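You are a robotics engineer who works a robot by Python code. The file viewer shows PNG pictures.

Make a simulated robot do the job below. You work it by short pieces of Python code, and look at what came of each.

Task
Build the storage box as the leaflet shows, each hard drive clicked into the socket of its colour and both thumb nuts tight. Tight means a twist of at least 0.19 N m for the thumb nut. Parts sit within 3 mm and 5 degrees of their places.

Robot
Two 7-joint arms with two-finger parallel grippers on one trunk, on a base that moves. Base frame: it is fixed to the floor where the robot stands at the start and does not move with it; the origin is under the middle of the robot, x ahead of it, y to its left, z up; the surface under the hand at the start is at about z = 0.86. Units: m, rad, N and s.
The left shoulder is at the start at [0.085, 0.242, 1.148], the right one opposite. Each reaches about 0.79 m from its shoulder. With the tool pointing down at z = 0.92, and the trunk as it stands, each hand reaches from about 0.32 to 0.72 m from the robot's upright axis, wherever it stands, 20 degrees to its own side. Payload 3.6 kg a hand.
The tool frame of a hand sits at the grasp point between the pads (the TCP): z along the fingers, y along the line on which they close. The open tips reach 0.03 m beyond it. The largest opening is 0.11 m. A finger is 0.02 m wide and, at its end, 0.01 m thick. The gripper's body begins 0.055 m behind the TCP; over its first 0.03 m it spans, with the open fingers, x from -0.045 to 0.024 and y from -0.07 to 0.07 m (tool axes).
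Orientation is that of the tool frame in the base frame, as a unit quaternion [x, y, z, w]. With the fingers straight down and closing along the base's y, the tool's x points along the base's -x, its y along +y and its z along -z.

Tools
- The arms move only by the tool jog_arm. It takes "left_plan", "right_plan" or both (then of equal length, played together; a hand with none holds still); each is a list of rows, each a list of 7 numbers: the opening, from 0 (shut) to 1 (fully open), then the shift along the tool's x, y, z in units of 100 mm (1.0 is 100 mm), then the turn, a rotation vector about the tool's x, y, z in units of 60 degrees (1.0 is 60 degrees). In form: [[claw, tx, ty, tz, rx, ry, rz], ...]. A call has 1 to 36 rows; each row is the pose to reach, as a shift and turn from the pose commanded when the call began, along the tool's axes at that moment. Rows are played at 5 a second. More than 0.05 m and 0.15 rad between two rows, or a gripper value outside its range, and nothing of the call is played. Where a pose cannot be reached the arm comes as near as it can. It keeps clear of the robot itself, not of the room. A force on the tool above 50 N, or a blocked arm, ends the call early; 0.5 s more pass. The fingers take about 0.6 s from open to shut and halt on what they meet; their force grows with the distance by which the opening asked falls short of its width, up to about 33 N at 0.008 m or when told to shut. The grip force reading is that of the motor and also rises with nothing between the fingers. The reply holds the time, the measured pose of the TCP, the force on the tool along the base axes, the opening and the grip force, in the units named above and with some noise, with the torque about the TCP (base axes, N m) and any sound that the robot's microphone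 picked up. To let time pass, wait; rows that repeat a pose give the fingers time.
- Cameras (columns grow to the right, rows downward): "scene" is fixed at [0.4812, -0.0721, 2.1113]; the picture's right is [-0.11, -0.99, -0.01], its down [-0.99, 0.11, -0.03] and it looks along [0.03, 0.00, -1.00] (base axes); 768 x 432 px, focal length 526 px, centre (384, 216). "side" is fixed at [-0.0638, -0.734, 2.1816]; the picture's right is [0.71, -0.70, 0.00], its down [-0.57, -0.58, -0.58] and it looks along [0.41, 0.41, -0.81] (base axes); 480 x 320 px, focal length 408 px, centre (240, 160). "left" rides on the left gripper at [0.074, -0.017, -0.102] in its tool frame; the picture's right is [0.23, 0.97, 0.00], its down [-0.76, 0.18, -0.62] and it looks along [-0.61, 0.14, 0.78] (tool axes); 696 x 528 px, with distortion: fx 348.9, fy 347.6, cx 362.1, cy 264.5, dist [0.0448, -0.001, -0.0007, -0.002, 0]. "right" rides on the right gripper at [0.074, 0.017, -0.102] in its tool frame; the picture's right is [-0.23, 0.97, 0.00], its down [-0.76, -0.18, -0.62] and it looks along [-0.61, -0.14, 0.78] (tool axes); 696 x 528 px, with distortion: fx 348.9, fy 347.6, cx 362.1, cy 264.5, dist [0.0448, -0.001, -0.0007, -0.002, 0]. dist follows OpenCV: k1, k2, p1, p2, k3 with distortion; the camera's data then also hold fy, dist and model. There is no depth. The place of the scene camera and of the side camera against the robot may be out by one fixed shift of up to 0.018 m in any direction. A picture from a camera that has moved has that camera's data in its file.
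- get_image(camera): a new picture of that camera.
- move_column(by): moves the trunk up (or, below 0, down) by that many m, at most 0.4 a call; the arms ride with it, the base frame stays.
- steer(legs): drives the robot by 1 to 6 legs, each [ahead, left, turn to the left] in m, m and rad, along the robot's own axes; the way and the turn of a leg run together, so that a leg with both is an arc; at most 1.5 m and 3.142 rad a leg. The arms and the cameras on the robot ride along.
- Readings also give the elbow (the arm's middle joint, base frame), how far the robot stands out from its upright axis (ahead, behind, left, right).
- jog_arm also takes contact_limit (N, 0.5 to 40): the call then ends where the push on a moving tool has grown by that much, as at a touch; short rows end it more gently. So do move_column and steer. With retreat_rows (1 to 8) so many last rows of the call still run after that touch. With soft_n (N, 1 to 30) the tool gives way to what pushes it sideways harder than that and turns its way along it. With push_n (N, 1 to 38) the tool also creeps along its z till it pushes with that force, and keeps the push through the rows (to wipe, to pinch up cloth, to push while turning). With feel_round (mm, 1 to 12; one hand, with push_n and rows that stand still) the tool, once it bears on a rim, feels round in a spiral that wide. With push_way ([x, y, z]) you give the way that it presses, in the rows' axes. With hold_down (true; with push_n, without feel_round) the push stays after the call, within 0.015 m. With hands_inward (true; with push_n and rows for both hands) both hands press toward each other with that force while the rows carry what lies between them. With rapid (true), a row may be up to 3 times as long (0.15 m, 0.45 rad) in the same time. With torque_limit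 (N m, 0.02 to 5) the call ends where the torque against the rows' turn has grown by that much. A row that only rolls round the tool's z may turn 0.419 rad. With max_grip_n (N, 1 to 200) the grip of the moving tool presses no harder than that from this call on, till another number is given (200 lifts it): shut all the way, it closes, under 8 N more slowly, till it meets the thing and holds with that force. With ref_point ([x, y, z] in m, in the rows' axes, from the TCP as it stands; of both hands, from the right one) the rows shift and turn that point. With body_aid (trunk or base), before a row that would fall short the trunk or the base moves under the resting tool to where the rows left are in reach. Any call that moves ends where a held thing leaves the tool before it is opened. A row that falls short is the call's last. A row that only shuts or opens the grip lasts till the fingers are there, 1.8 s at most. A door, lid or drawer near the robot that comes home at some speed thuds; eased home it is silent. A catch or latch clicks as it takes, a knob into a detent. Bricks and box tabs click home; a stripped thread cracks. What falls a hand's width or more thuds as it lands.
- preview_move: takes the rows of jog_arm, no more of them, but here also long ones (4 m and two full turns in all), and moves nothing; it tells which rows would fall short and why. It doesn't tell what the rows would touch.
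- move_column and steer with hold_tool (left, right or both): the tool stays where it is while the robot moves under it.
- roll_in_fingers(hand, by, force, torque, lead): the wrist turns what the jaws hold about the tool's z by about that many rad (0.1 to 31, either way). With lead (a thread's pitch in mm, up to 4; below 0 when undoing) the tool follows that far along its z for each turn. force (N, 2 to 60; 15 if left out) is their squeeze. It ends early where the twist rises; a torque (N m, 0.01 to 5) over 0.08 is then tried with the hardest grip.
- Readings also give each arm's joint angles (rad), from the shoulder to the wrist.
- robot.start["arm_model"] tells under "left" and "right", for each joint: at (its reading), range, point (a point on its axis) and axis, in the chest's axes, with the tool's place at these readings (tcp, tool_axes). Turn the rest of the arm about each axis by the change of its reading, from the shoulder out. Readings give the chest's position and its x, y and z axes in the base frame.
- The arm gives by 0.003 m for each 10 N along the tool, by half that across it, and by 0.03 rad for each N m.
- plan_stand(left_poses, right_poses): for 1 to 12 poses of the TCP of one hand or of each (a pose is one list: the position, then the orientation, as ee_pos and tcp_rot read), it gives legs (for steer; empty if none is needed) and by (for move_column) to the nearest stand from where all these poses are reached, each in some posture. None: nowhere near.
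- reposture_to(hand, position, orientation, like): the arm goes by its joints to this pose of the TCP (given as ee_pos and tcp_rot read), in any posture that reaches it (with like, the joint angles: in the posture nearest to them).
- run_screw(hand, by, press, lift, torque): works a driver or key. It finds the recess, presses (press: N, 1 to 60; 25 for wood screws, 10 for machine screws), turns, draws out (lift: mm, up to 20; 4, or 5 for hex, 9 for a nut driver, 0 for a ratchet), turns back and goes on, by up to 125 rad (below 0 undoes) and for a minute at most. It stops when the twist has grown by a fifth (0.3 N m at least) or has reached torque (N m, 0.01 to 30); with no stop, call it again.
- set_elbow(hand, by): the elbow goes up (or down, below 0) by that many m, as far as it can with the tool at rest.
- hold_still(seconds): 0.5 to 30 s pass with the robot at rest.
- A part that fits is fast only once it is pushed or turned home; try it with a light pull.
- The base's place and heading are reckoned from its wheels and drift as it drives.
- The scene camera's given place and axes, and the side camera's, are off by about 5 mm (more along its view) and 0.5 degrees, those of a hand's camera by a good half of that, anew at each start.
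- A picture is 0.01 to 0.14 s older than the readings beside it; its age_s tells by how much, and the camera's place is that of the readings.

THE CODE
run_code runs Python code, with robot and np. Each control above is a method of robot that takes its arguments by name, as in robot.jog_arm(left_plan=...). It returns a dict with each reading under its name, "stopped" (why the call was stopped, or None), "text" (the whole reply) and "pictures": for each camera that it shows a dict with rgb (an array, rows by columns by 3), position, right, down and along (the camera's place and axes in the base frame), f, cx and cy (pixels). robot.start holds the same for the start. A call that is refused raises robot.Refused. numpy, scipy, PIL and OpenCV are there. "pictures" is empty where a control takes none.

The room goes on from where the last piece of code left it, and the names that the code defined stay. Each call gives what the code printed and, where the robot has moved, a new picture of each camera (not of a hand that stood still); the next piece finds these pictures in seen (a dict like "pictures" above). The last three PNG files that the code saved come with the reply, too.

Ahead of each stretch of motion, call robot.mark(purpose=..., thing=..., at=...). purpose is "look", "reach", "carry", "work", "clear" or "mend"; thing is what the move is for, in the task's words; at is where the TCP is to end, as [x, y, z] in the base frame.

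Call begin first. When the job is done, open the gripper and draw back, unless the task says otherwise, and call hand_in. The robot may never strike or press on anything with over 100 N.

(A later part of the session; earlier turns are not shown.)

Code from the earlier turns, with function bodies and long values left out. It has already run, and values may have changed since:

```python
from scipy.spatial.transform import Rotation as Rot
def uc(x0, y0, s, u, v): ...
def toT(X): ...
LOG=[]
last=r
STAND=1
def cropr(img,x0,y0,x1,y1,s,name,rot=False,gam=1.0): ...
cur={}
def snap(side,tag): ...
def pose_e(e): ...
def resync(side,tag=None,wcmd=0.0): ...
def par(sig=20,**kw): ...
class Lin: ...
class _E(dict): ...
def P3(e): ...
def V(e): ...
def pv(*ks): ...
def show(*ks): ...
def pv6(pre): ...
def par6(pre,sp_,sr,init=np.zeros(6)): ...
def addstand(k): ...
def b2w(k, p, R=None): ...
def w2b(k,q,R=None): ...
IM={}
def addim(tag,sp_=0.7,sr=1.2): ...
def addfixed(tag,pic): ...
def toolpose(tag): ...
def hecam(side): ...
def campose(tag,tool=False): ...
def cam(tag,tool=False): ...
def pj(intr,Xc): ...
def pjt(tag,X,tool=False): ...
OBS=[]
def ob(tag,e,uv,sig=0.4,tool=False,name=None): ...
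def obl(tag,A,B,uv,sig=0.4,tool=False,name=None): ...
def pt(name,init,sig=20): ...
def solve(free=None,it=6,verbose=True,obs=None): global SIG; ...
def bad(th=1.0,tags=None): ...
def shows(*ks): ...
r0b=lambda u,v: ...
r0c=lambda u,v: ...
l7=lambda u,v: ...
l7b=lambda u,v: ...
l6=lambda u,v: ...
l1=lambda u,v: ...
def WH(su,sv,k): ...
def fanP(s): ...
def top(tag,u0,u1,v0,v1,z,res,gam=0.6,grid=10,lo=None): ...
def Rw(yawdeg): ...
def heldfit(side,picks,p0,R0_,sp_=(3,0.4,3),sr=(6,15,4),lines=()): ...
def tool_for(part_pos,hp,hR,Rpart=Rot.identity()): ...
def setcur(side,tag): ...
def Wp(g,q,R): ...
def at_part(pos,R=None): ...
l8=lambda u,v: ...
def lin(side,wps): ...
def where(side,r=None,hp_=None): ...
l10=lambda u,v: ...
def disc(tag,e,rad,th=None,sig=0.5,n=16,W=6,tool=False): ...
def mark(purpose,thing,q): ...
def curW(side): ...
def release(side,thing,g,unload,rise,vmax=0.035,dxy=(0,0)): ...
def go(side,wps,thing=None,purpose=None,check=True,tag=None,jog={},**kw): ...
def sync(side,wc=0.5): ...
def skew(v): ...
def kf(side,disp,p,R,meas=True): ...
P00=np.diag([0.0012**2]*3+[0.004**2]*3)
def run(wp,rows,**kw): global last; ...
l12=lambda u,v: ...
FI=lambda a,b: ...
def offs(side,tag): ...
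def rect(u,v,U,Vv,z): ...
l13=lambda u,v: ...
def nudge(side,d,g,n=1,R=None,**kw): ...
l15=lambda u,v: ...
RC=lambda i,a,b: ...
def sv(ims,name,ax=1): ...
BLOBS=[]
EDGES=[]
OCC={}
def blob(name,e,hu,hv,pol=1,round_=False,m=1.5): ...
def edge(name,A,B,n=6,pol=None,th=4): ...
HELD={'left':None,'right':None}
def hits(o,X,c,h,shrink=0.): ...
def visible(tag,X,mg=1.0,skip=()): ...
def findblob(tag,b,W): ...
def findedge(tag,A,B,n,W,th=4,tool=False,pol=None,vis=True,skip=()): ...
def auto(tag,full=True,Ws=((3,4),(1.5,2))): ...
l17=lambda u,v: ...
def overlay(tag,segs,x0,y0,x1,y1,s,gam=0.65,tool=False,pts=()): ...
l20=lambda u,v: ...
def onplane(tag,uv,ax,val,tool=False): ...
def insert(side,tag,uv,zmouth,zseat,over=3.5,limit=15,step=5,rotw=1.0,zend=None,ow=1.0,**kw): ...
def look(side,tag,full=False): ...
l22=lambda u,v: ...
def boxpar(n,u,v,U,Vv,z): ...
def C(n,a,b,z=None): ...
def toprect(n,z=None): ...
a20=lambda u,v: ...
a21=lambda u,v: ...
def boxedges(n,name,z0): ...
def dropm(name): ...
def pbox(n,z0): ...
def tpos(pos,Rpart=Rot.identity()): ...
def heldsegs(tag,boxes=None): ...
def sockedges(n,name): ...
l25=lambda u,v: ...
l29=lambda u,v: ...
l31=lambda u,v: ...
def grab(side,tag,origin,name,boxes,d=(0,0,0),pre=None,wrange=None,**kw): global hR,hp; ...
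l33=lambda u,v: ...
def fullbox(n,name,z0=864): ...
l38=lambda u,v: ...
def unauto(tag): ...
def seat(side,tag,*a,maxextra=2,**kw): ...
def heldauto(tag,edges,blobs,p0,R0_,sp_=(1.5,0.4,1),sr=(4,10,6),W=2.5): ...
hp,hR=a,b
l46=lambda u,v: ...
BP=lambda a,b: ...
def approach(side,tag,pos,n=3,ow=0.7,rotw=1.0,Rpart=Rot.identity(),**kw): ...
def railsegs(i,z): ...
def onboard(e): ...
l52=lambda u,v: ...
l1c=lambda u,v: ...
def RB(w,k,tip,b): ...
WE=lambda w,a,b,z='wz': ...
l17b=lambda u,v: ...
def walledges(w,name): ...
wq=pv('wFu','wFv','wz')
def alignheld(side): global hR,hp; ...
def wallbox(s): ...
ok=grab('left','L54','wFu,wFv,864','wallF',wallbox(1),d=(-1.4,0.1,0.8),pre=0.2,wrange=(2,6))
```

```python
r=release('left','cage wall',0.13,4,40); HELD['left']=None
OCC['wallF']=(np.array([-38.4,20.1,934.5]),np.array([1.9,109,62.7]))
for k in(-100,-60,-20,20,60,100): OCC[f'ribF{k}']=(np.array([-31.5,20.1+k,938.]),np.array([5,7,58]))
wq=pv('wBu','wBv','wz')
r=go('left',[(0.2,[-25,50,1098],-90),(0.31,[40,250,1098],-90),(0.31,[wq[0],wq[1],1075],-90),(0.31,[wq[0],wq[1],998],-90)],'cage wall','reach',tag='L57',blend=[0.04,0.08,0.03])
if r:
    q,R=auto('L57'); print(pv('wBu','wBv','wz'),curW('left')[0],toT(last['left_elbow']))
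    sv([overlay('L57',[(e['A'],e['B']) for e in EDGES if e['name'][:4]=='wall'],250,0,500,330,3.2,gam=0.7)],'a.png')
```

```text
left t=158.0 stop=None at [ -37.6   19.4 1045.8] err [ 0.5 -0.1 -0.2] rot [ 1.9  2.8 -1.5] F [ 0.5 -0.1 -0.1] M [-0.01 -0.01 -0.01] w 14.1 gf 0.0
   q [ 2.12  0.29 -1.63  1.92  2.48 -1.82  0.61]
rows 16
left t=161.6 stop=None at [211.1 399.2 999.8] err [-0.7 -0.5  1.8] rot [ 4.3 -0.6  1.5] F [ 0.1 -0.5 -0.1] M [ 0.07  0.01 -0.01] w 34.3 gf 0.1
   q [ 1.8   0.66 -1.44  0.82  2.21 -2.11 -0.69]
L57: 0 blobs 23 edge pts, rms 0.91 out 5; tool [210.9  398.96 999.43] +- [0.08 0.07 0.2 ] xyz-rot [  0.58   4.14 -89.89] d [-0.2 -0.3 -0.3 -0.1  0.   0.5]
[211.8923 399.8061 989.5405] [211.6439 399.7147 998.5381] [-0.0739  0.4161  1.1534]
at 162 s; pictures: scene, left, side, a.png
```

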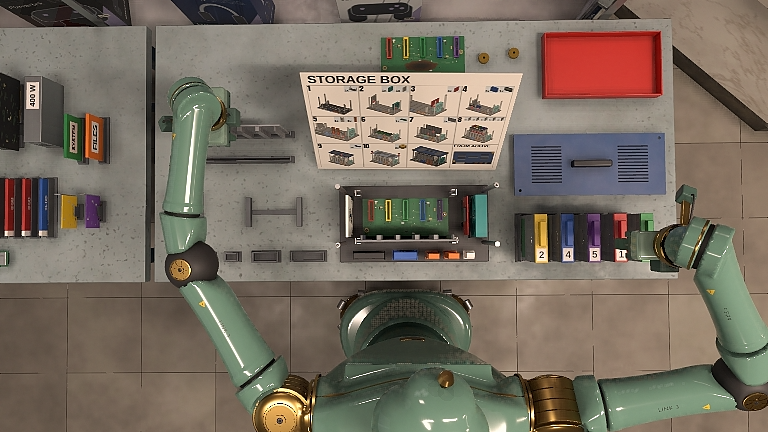

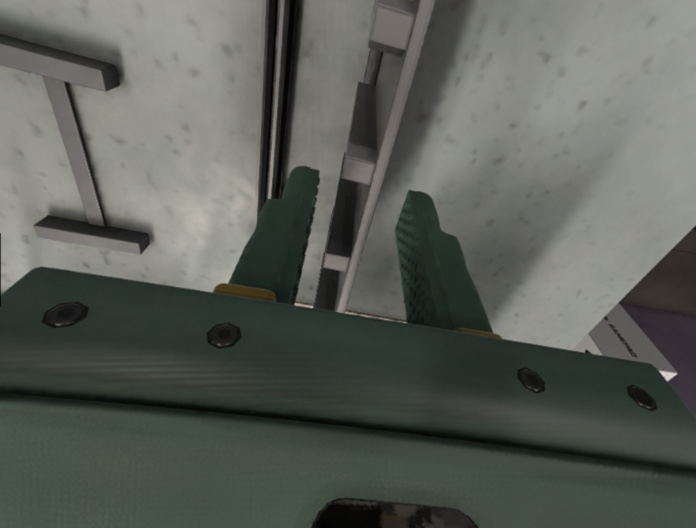

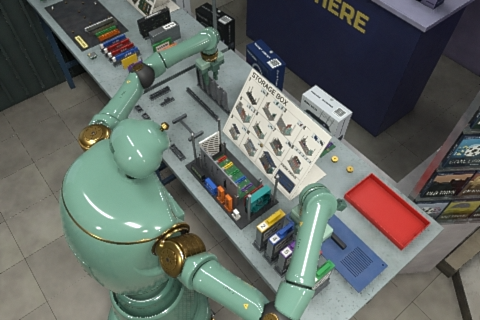

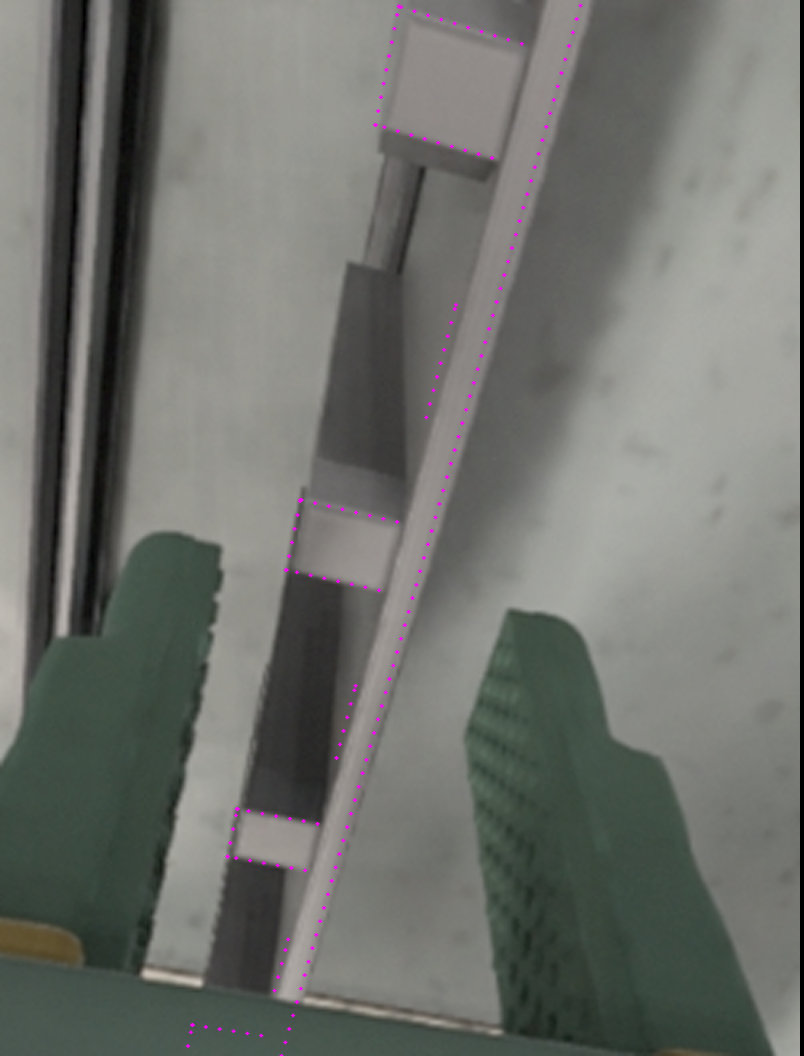

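```python
unauto('L57')
ok=grab('left','L58','wBu,wBv,864','wallB',wallbox(-1),d=(1.4,0.6,-1),pre=0.2,wrange=(2,6)); unauto('L58'); alignheld('left')
if ok:
    q,R=curW('left'); qt,Rt_=tpos([68.5,20.1,941]); mark('carry','cage wall',qt-[0,0,69])
    r=go('left',[(0,q+[-0.5,0,48],R),(0,[15,385,1142],Rt_),(0,[15,20,1142],Rt_),(0,qt+[0,0,40],Rt_),(0,qt,Rt_)],tag='L59',blend=[0.022,0.06,0.02,0.02])
    if r:
        q,R=auto('L59',full=False); print('part',q+R.apply(hp),(R*hR).as_rotvec()*1000,curW('left')[0],toT(last['left_elbow']))
        sv([overlay('L59',heldsegs('L59')+rect('b2u','b2v','bU','bV','b2z')+[(e['A'],e['B']) for e in EDGES if e['name']=='plate'],130,0,530,330,3.4,gam=0.7,pts=[b['e'] for b in BLOBS])],'a.png')
```

```text
left t=162.6 stop=None at [213.9 400.4 999. ] err [0.9 0.  1.5] rot [ 2.7 -9.4  1.1] F [2.2 1.4 1.1] M [ 0.05 -0.32  0.  ] w 3.4 gf 33.5
   q [ 1.8   0.66 -1.44  0.81  2.19 -2.09 -0.7 ]
L58: 0 blobs 11 edge pts, rms 0.51 out 0; tool [212.67 399.98 998.89] +- [0.12 0.08 0.31] xyz-rot [  9.65   3.56 -89.89] d [-1.3 -0.4 -0.1 -0.   0.   0.5]
  in hand [ -0.66  -2.08 134.87]
  in-hand turn [ 9.6 -3.6  1.8]
rows 20
left t=167.0 stop=None at [  70.2   20.1 1073.8] err [ 1.7 -0.2 -2. ] rot [1.3 0.5 1.5] F [ 0.9 -0.3 -1.3] M [0.01 0.01 0.  ] w 3.4 gf 33.0
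   q [ 2.1   0.21 -1.63  1.46  2.55 -1.98  0.34]
L59: 3 blobs 4 edge pts, rms 0.13 out 0; tool [  69.76   20.   1074.11] +- [0.31 0.33 0.55] xyz-rot [ -0.8    4.76 -89.9 ] d [-0.5 -0.1  0.3 -0.1  0.3  0.2]
part [ 69.6502  19.9838 939.2358] [1.1969 0.8008 1.6866] [  68.862    20.2114 1075.4655] [-0.0381  0.28    1.2418]
at 167 s; pictures: scene, left, side, a.png
```

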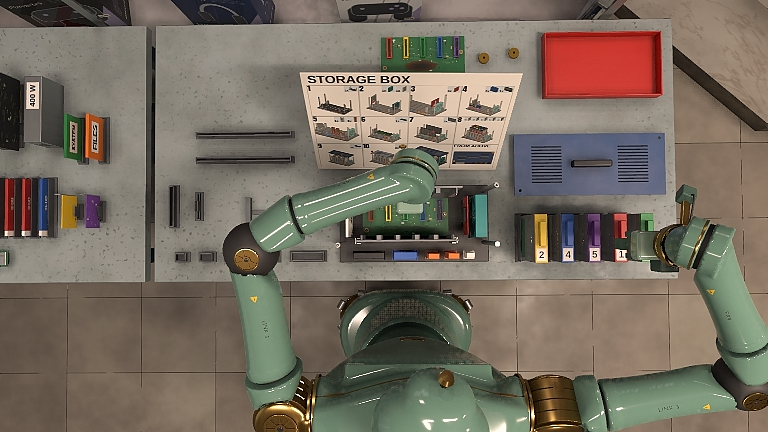

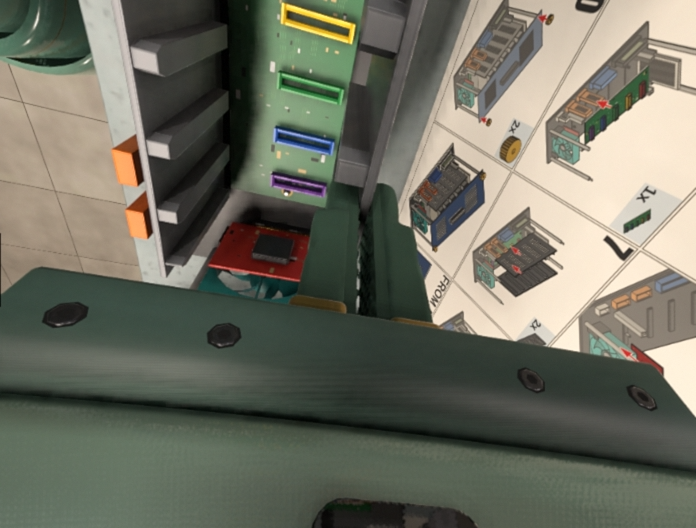

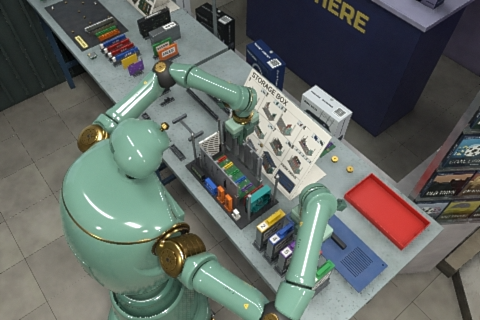

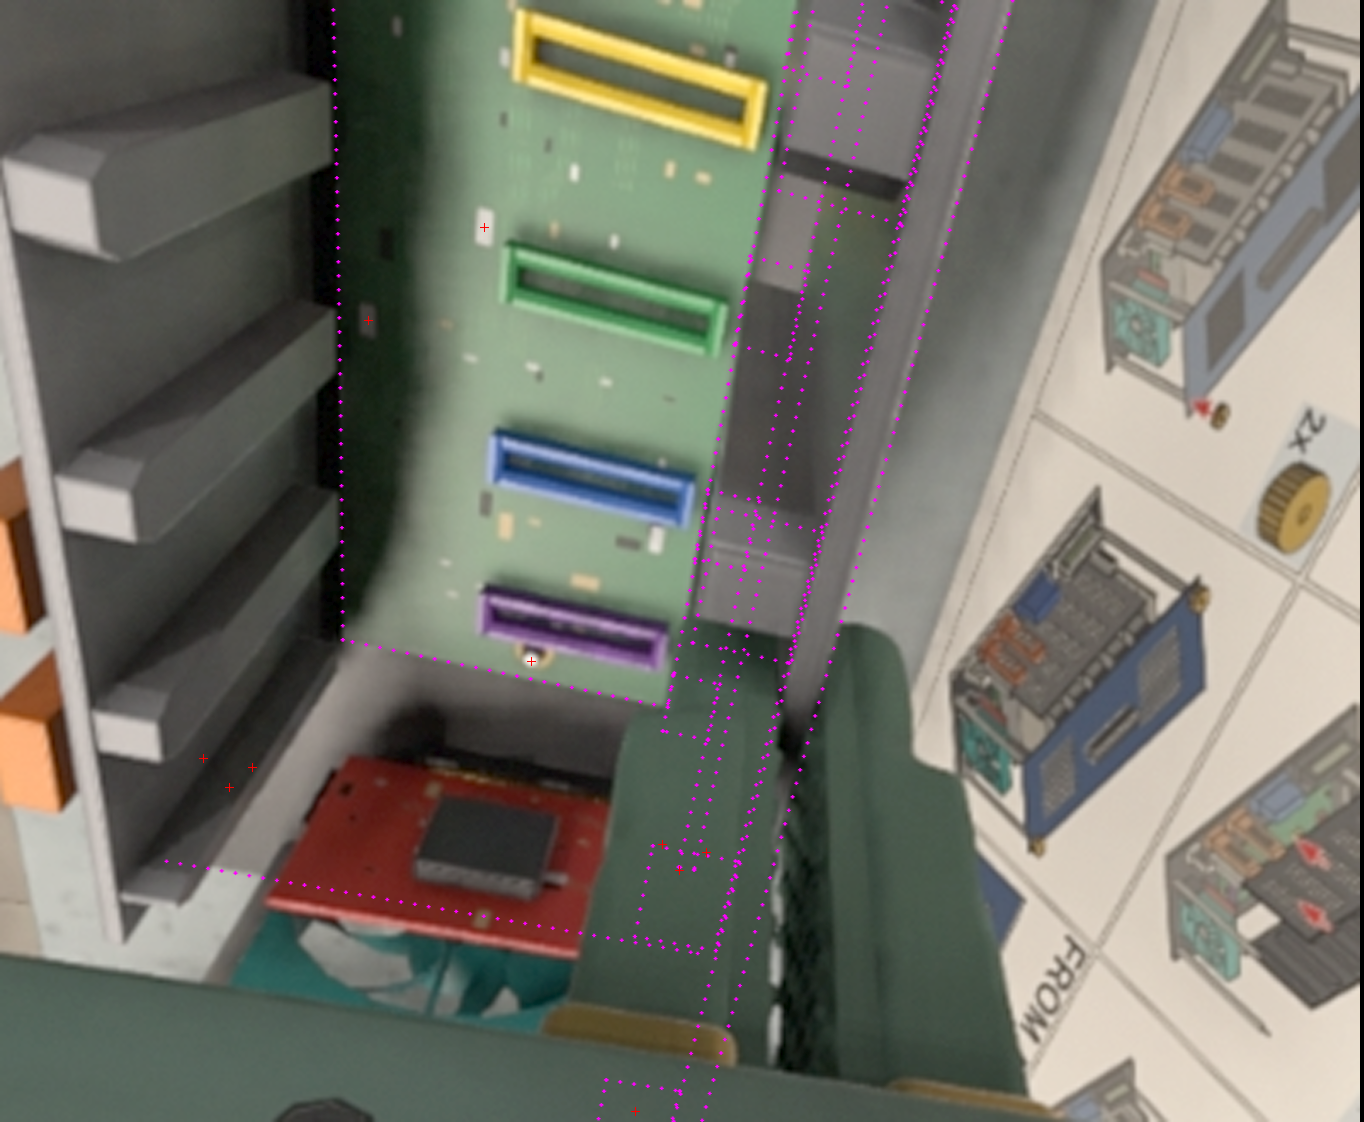

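```python
mark('work','cage wall',[68.5,20.1,1007])
r=insert('left','L59',(68.55,20.1),936,872,ow=0.4,rotw=0.6,over=4,limit=16)
look('left','L60'); unauto('L60')
```

```text
part now [ 69.7  20.  939.2] cmd-act [-0.9  0.2  1.4] turn [-0.7 -0.5 -1. ] rows 21
left t=171.4 stop=None at [  68.5   19.7 1006.2] err [ 0.3 -0.6  2.6] rot [ 1.1 -1.9  0.5] F [-0.7  0.3  5.6] M [ 0.04  0.01 -0.02] w 3.4 gf 32.6
   q [ 1.96  0.23 -1.66  1.54  2.36 -1.87  0.32]
L60: 3 blobs 4 edge pts, rms 0.21 out 0; tool [  68.7    20.29 1006.32] +- [0.25 0.29 0.47] xyz-rot [  2.22   4.57 -89.99] d [ 0.2  0.6  0.2  0.2 -0.   0.2]
  part [ 69.    20.25 871.45] [ 1.  -2.2  0.1] cmd [  68.2   20.3 1003.6]
at 171 s; pictures: scene, left, side
```

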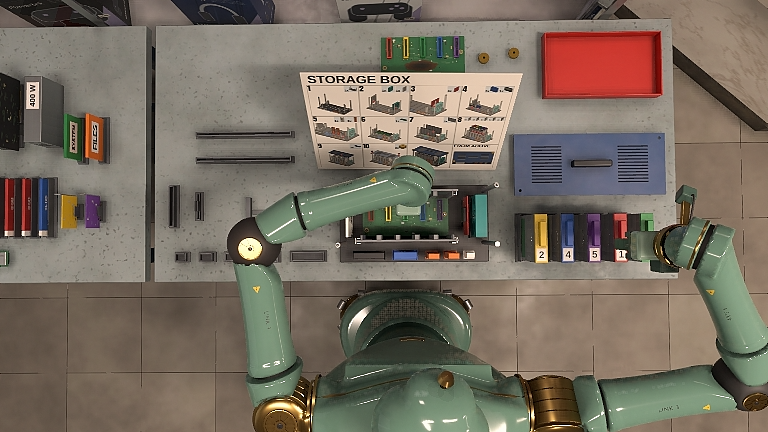

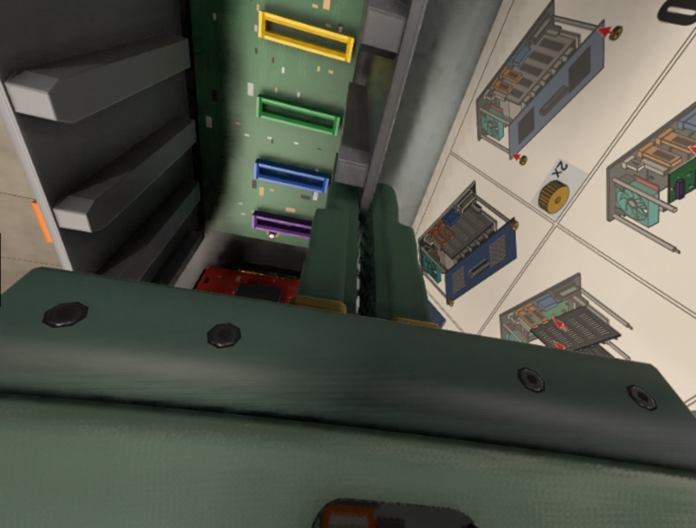

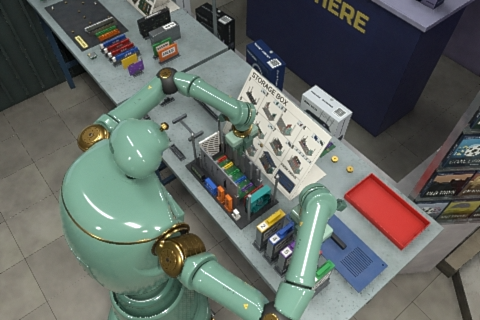

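```python
r=release('left','cage wall',0.13,2.5,32); HELD['left']=None
OCC['wallB']=(np.array([68.5,20.1,934.5]),np.array([1.9,109,62.7]))
for k in(-100,-60,-20,20,60,100): OCC[f'ribB{k}']=(np.array([61.6,20.1+k,938.]),np.array([5,7,58]))
def column(by):
    global last
    r=robot.move_column(by=by); LOG.append(r); last=r
    for s in('left','right'):
        pic=robot.get_image(camera=s)['pictures'][s]; p,R=pose_e(dict(cam=s,p=pic,r=r))
        print(s,b2w(STAND,p).round(1),((R*cur[s]['R'].inv()).as_rotvec()*1000).round(1),np.round(r[s+'_joint angles'],2))
        if (R*cur[s]['R'].inv()).magnitude()>0.012: cur[s]['R']=R
        cur[s].update(p=p,P=P00.copy())
    print(r['stopped'],r['chest position'],r['chest axes'],r['trunk travel left (down, up)']); return r
mark('reach','hard drive 1 (red)',[-35,-437,1036])
r=column(0.08)
snap('left','L61'); addim('L61'); snap('right','R61'); addim('R61')
```

```text
left t=173.0 stop=None at [  68.5   21.1 1038.7] err [0.2 0.8 0.6] rot [ 1.3 -2.   1.1] F [0.1 0.8 0.2] M [ 0.   -0.02 -0.03] w 14.5 gf 0.0
   q [ 2.03  0.23 -1.64  1.51  2.45 -1.92  0.33]
left [  69.3   21.1 1117.1] [2.3 0.5 0.6] [ 1.93  0.19 -1.65  1.39  2.44 -1.94  0.26]
right [ -43.9 -405.4 1219.9] [1.1 4.2 0.5] [ 2.31  1.29 -1.69  1.83 -2.35  2.63 -0.49]
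None [0.1251, -0.0905, 1.2251] [[0.9872, -0.1089, -0.1162], [0.1097, 0.994, 0.0003], [0.1155, -0.0131, 0.9932]] [-0.34, 0.423]
at 175 s; pictures: scene, right, left, side
```

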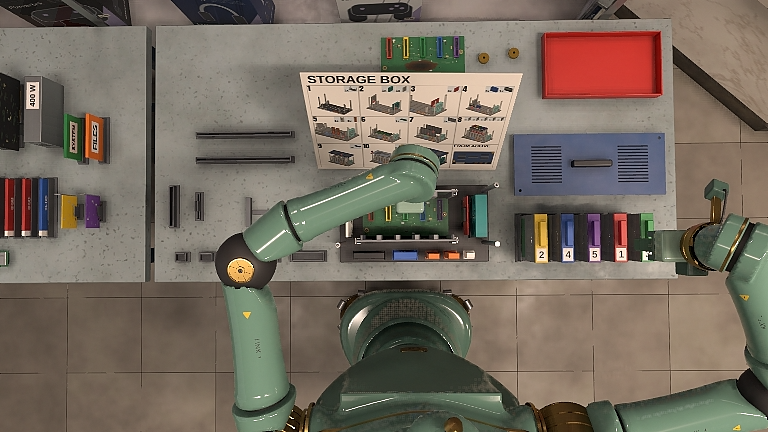

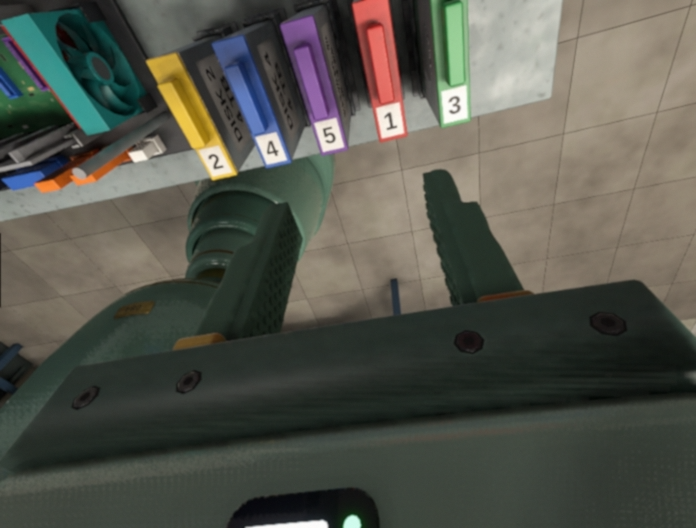

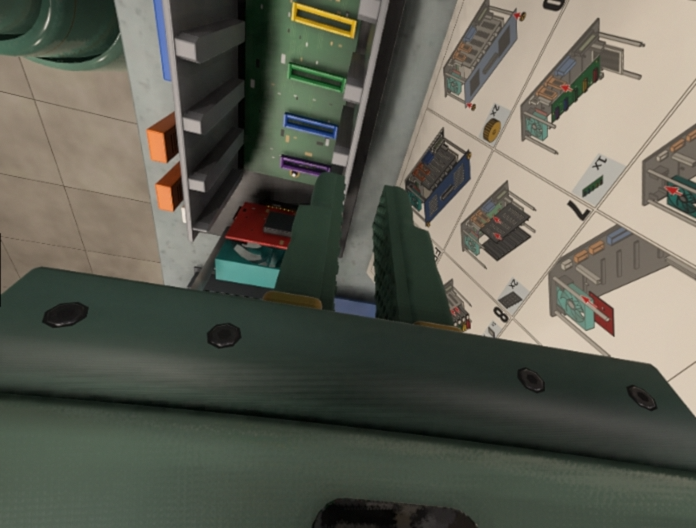

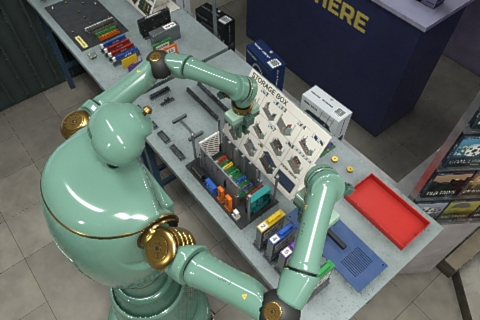

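```python
import inspect
s=robot.get_image(camera='scene')['pictures']['scene']['rgb']; d=robot.get_image(camera='side')['pictures']['side']['rgb']
cropr(IM['R61']['rgb'],0,0,696,528,2,'a.png',gam=0.7)
cropr(s,0,0,768,432,2,'b.png',gam=0.8)
cropr(IM['L61']['rgb'],0,0,696,528,2,'c.png',gam=0.7)
```

```text
at 175 s; pictures: a.png, b.png, c.png
```

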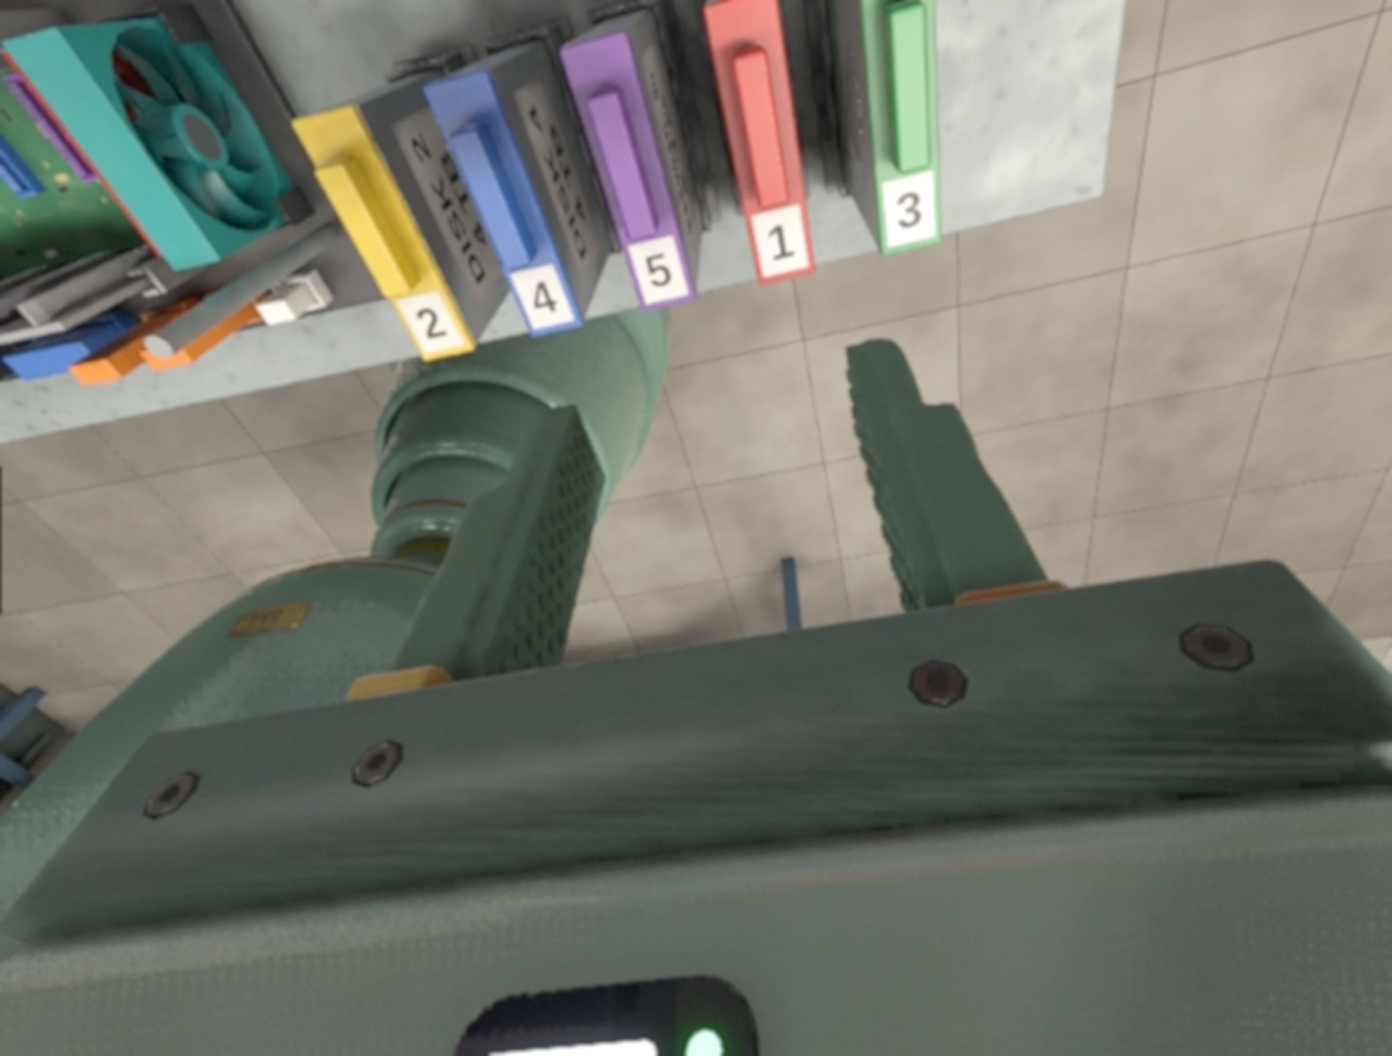

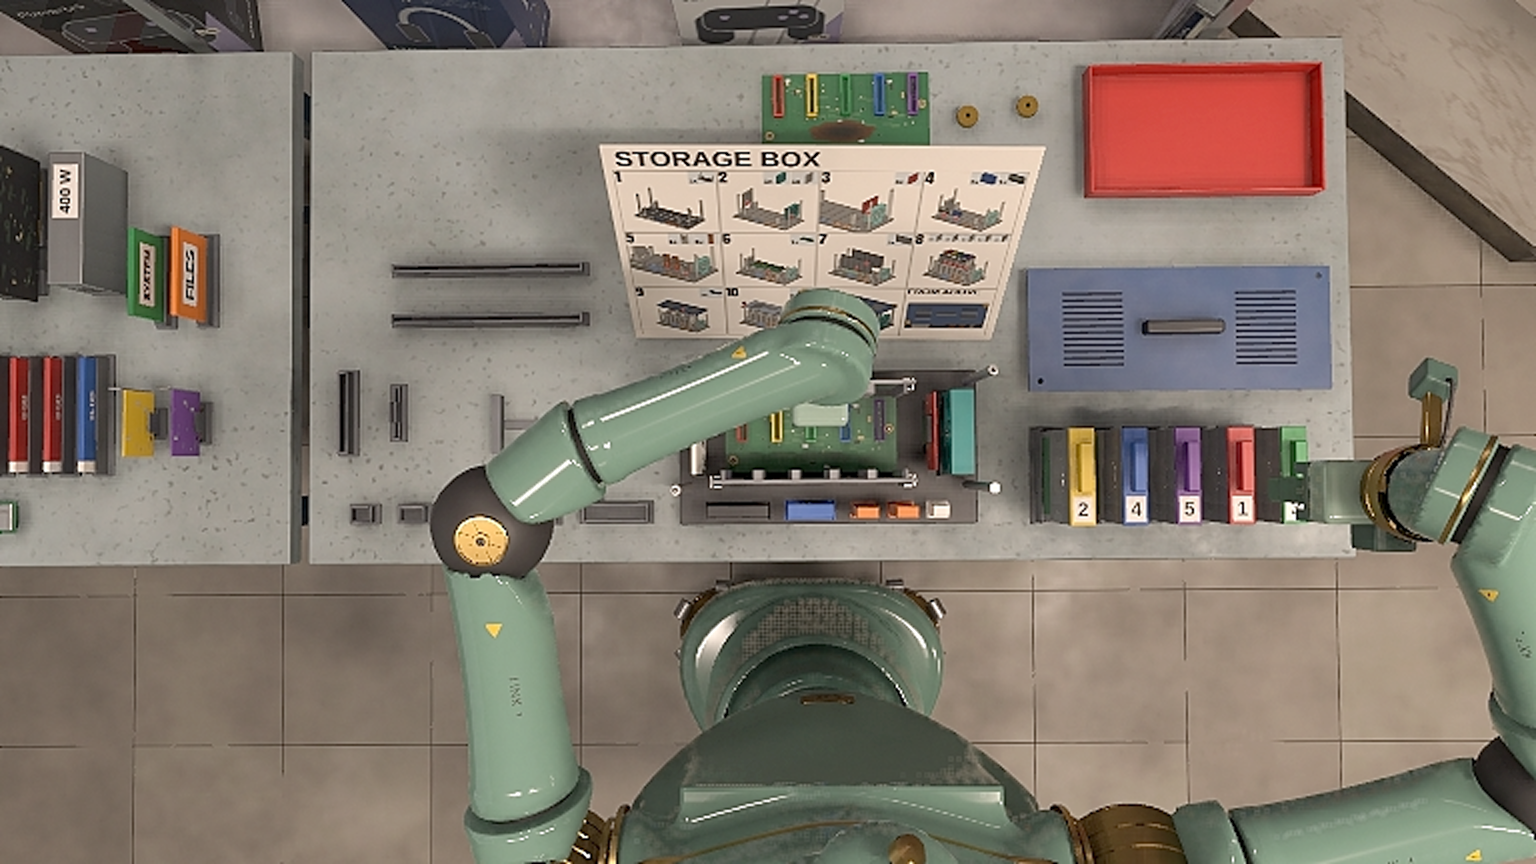

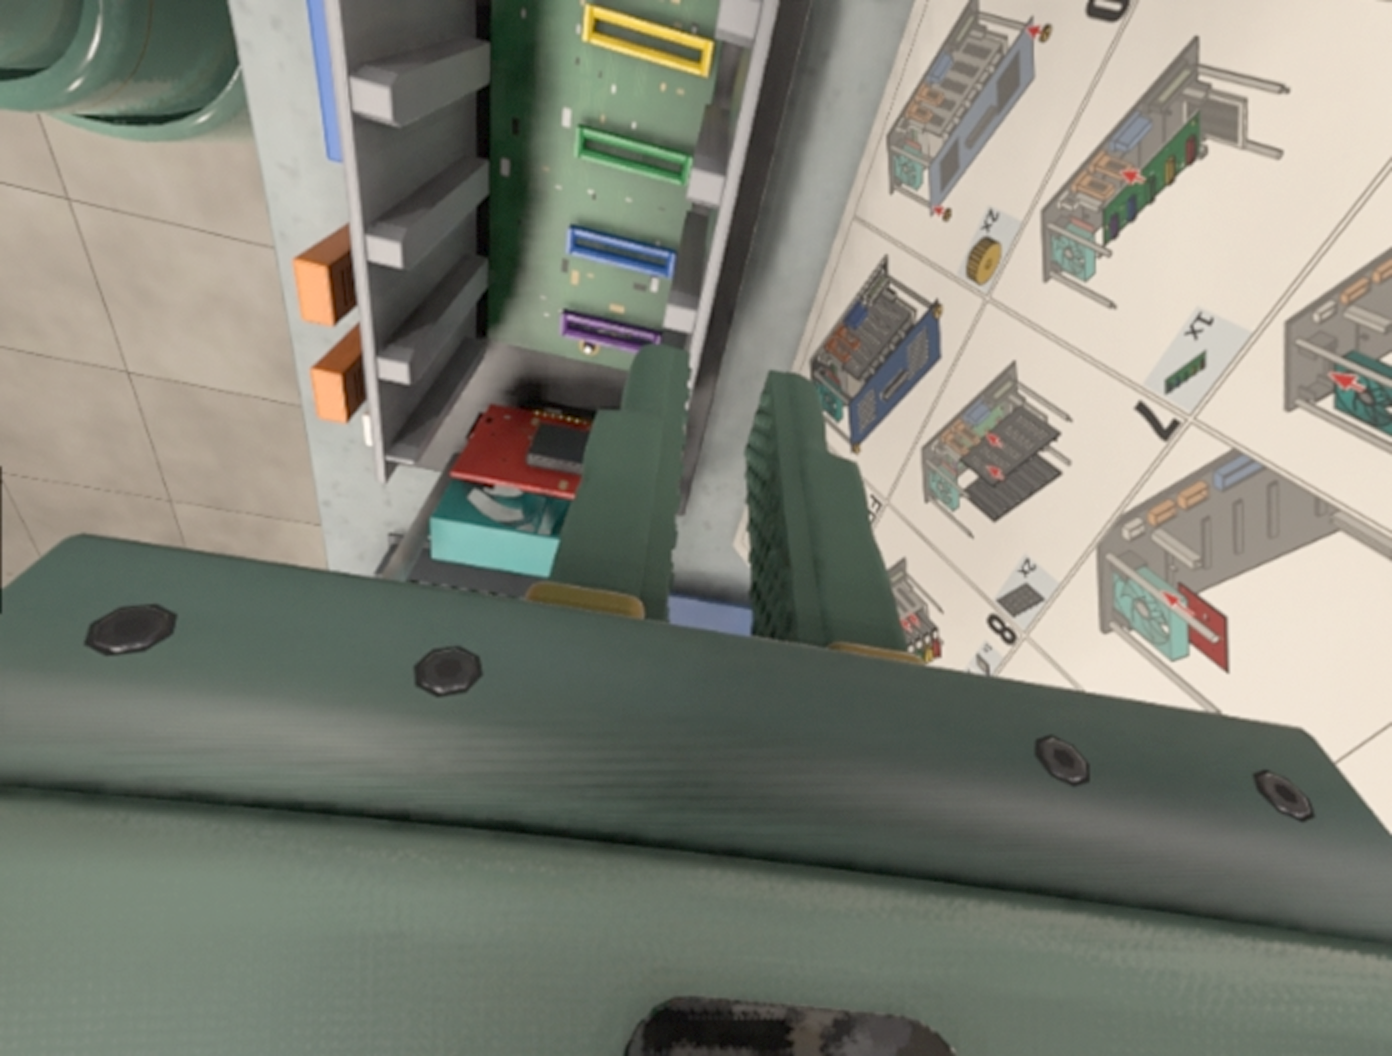

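```python
print([(k,IM[k]['stand'],toolpose(k)[0].round(0).tolist(),round(IM[k]['w'],1)) for k in IM if k[0]=='R'])
print({t:sum(o['tag']==t for o in OBS) for t in IM if t[0] in 'RSD'})
shows(*['heright%d'%i for i in range(6)]); shows(*['heleft%d'%i for i in range(6)]); shows('fa','fd','fx','fz','st2x','st2y','st2t')
g=lambda t:(255*(IM[t]['rgb']/255.)**0.7).astype(np.uint8)
sv([g('R0'),g('R1')],'a.png'); sv([g('R2'),g('R6')],'b.png'); sv([g('L7'),g('R61')],'c.png')
print([(o['tag'],o['name']) for o in OBS if o['tool'] and o['n'][0]==1])
```

```text
[('R0', 0, [-107.0, 97.0, 1192.0], 109.9), ('R1', 1, [29.0, -65.0, 1191.0], 109.9), ('R2', 1, [-122.0, -417.0, 1141.0], 54.9), ('R6', 2, [-44.0, -404.0, 1141.0], 54.9), ('R61', 2, [-44.0, -405.0, 1220.0], 54.9)]
{'R0': 94, 'R1': 28, 'R2': 0, 'R6': 14, 'S': 56, 'D': 12, 'R61': 0}
heright0=-1.55(0.68), heright1=1.16(0.73), heright2=-0.41(0.62), heright3=3.50(1.17), heright4=-2.69(1.32), heright5=-0.43(1.36)
heleft0=-5.79(0.22), heleft1=2.46(0.11), heleft2=2.72(0.32), heleft3=0.92(0.50), heleft4=-2.17(0.56), heleft5=-2.26(0.53)
fa=9.93(0.09), fd=1.09(0.16), fx=0.01(0.32), fz=29.25(0.53), st2x=-6.00(0.19), st2y=0.37(0.22), st2t=0.79(0.51)
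[('L0', 'fx+1*fa,-1*(54.949999999999996+fd),fz'), ('L0', 'fx+-1*fa,-1*(54.949999999999996+fd),fz'), ('L0', 'fx+1*fa,1*(54.949999999999996+fd),fz'), ('L0', 'fx+-1*fa,1*(54.949999999999996+fd),fz'), ('L0', 'fx+1*fa,-1*(27.650000000000002+fd),fz'), ('L0', 'fx+1*fa,1*(27.650000000000002+fd),fz'), ('L0', 'fx+-1*fa,1*(27.650000000000002+fd),fz'), ('L0', 'fx+1*fa,-1*(19.900000000000002+fd),fz'), ('L0', 'fx+1*fa,1*(19.900000000000002+fd),fz'), ('L0', 'fx+-1*fa,1*(19.900000000000002+fd),fz')]
at 175 s; pictures: a.png, b.png, c.png
```

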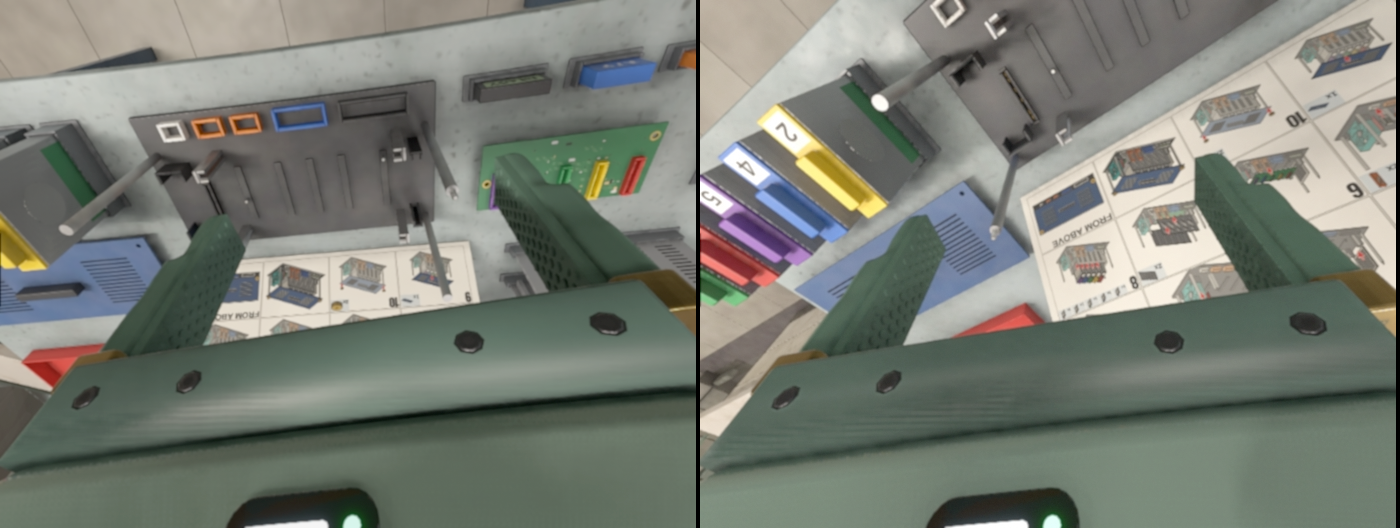

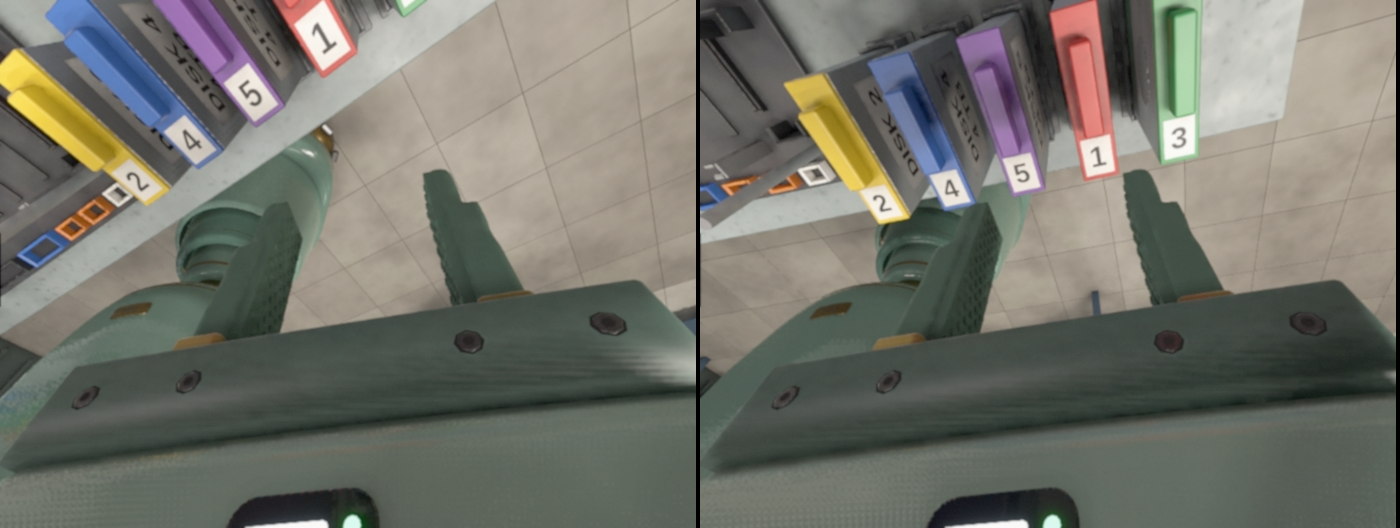

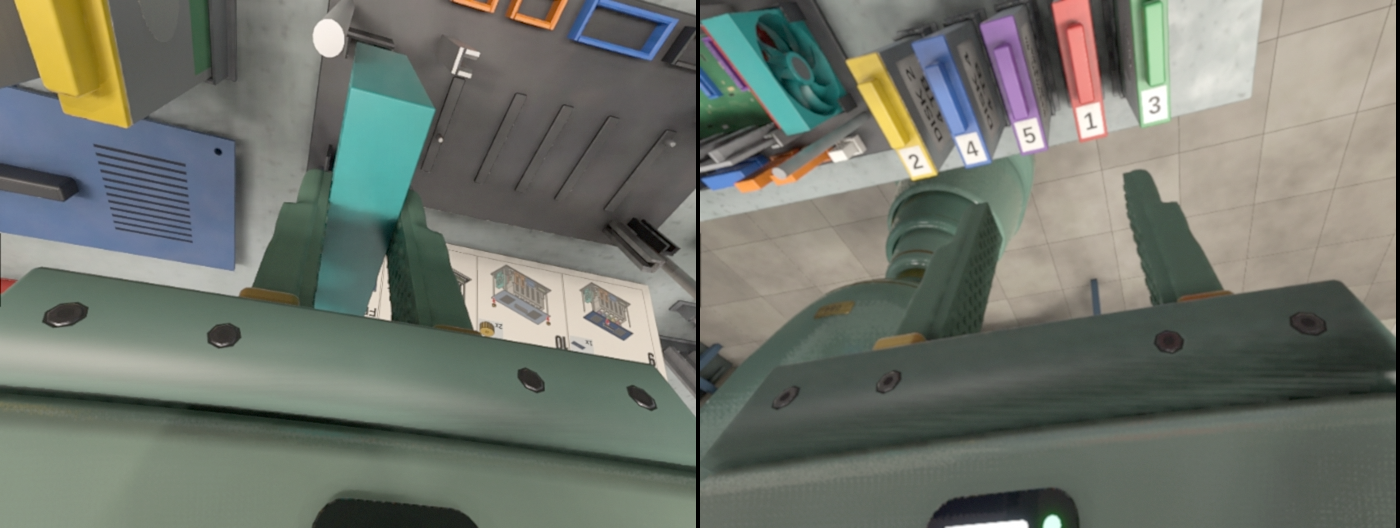

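```python
cropr(IM['R61']['rgb'],135,0,485,190,4,'a.png',gam=0.8)
cropr(IM['R6']['rgb'],75,0,515,235,3.2,'b.png',gam=0.8)
cropr(IM['R1']['rgb'],0,50,280,310,4,'c.png',gam=0.8)
```

```text
at 175 s; pictures: a.png, b.png, c.png
```

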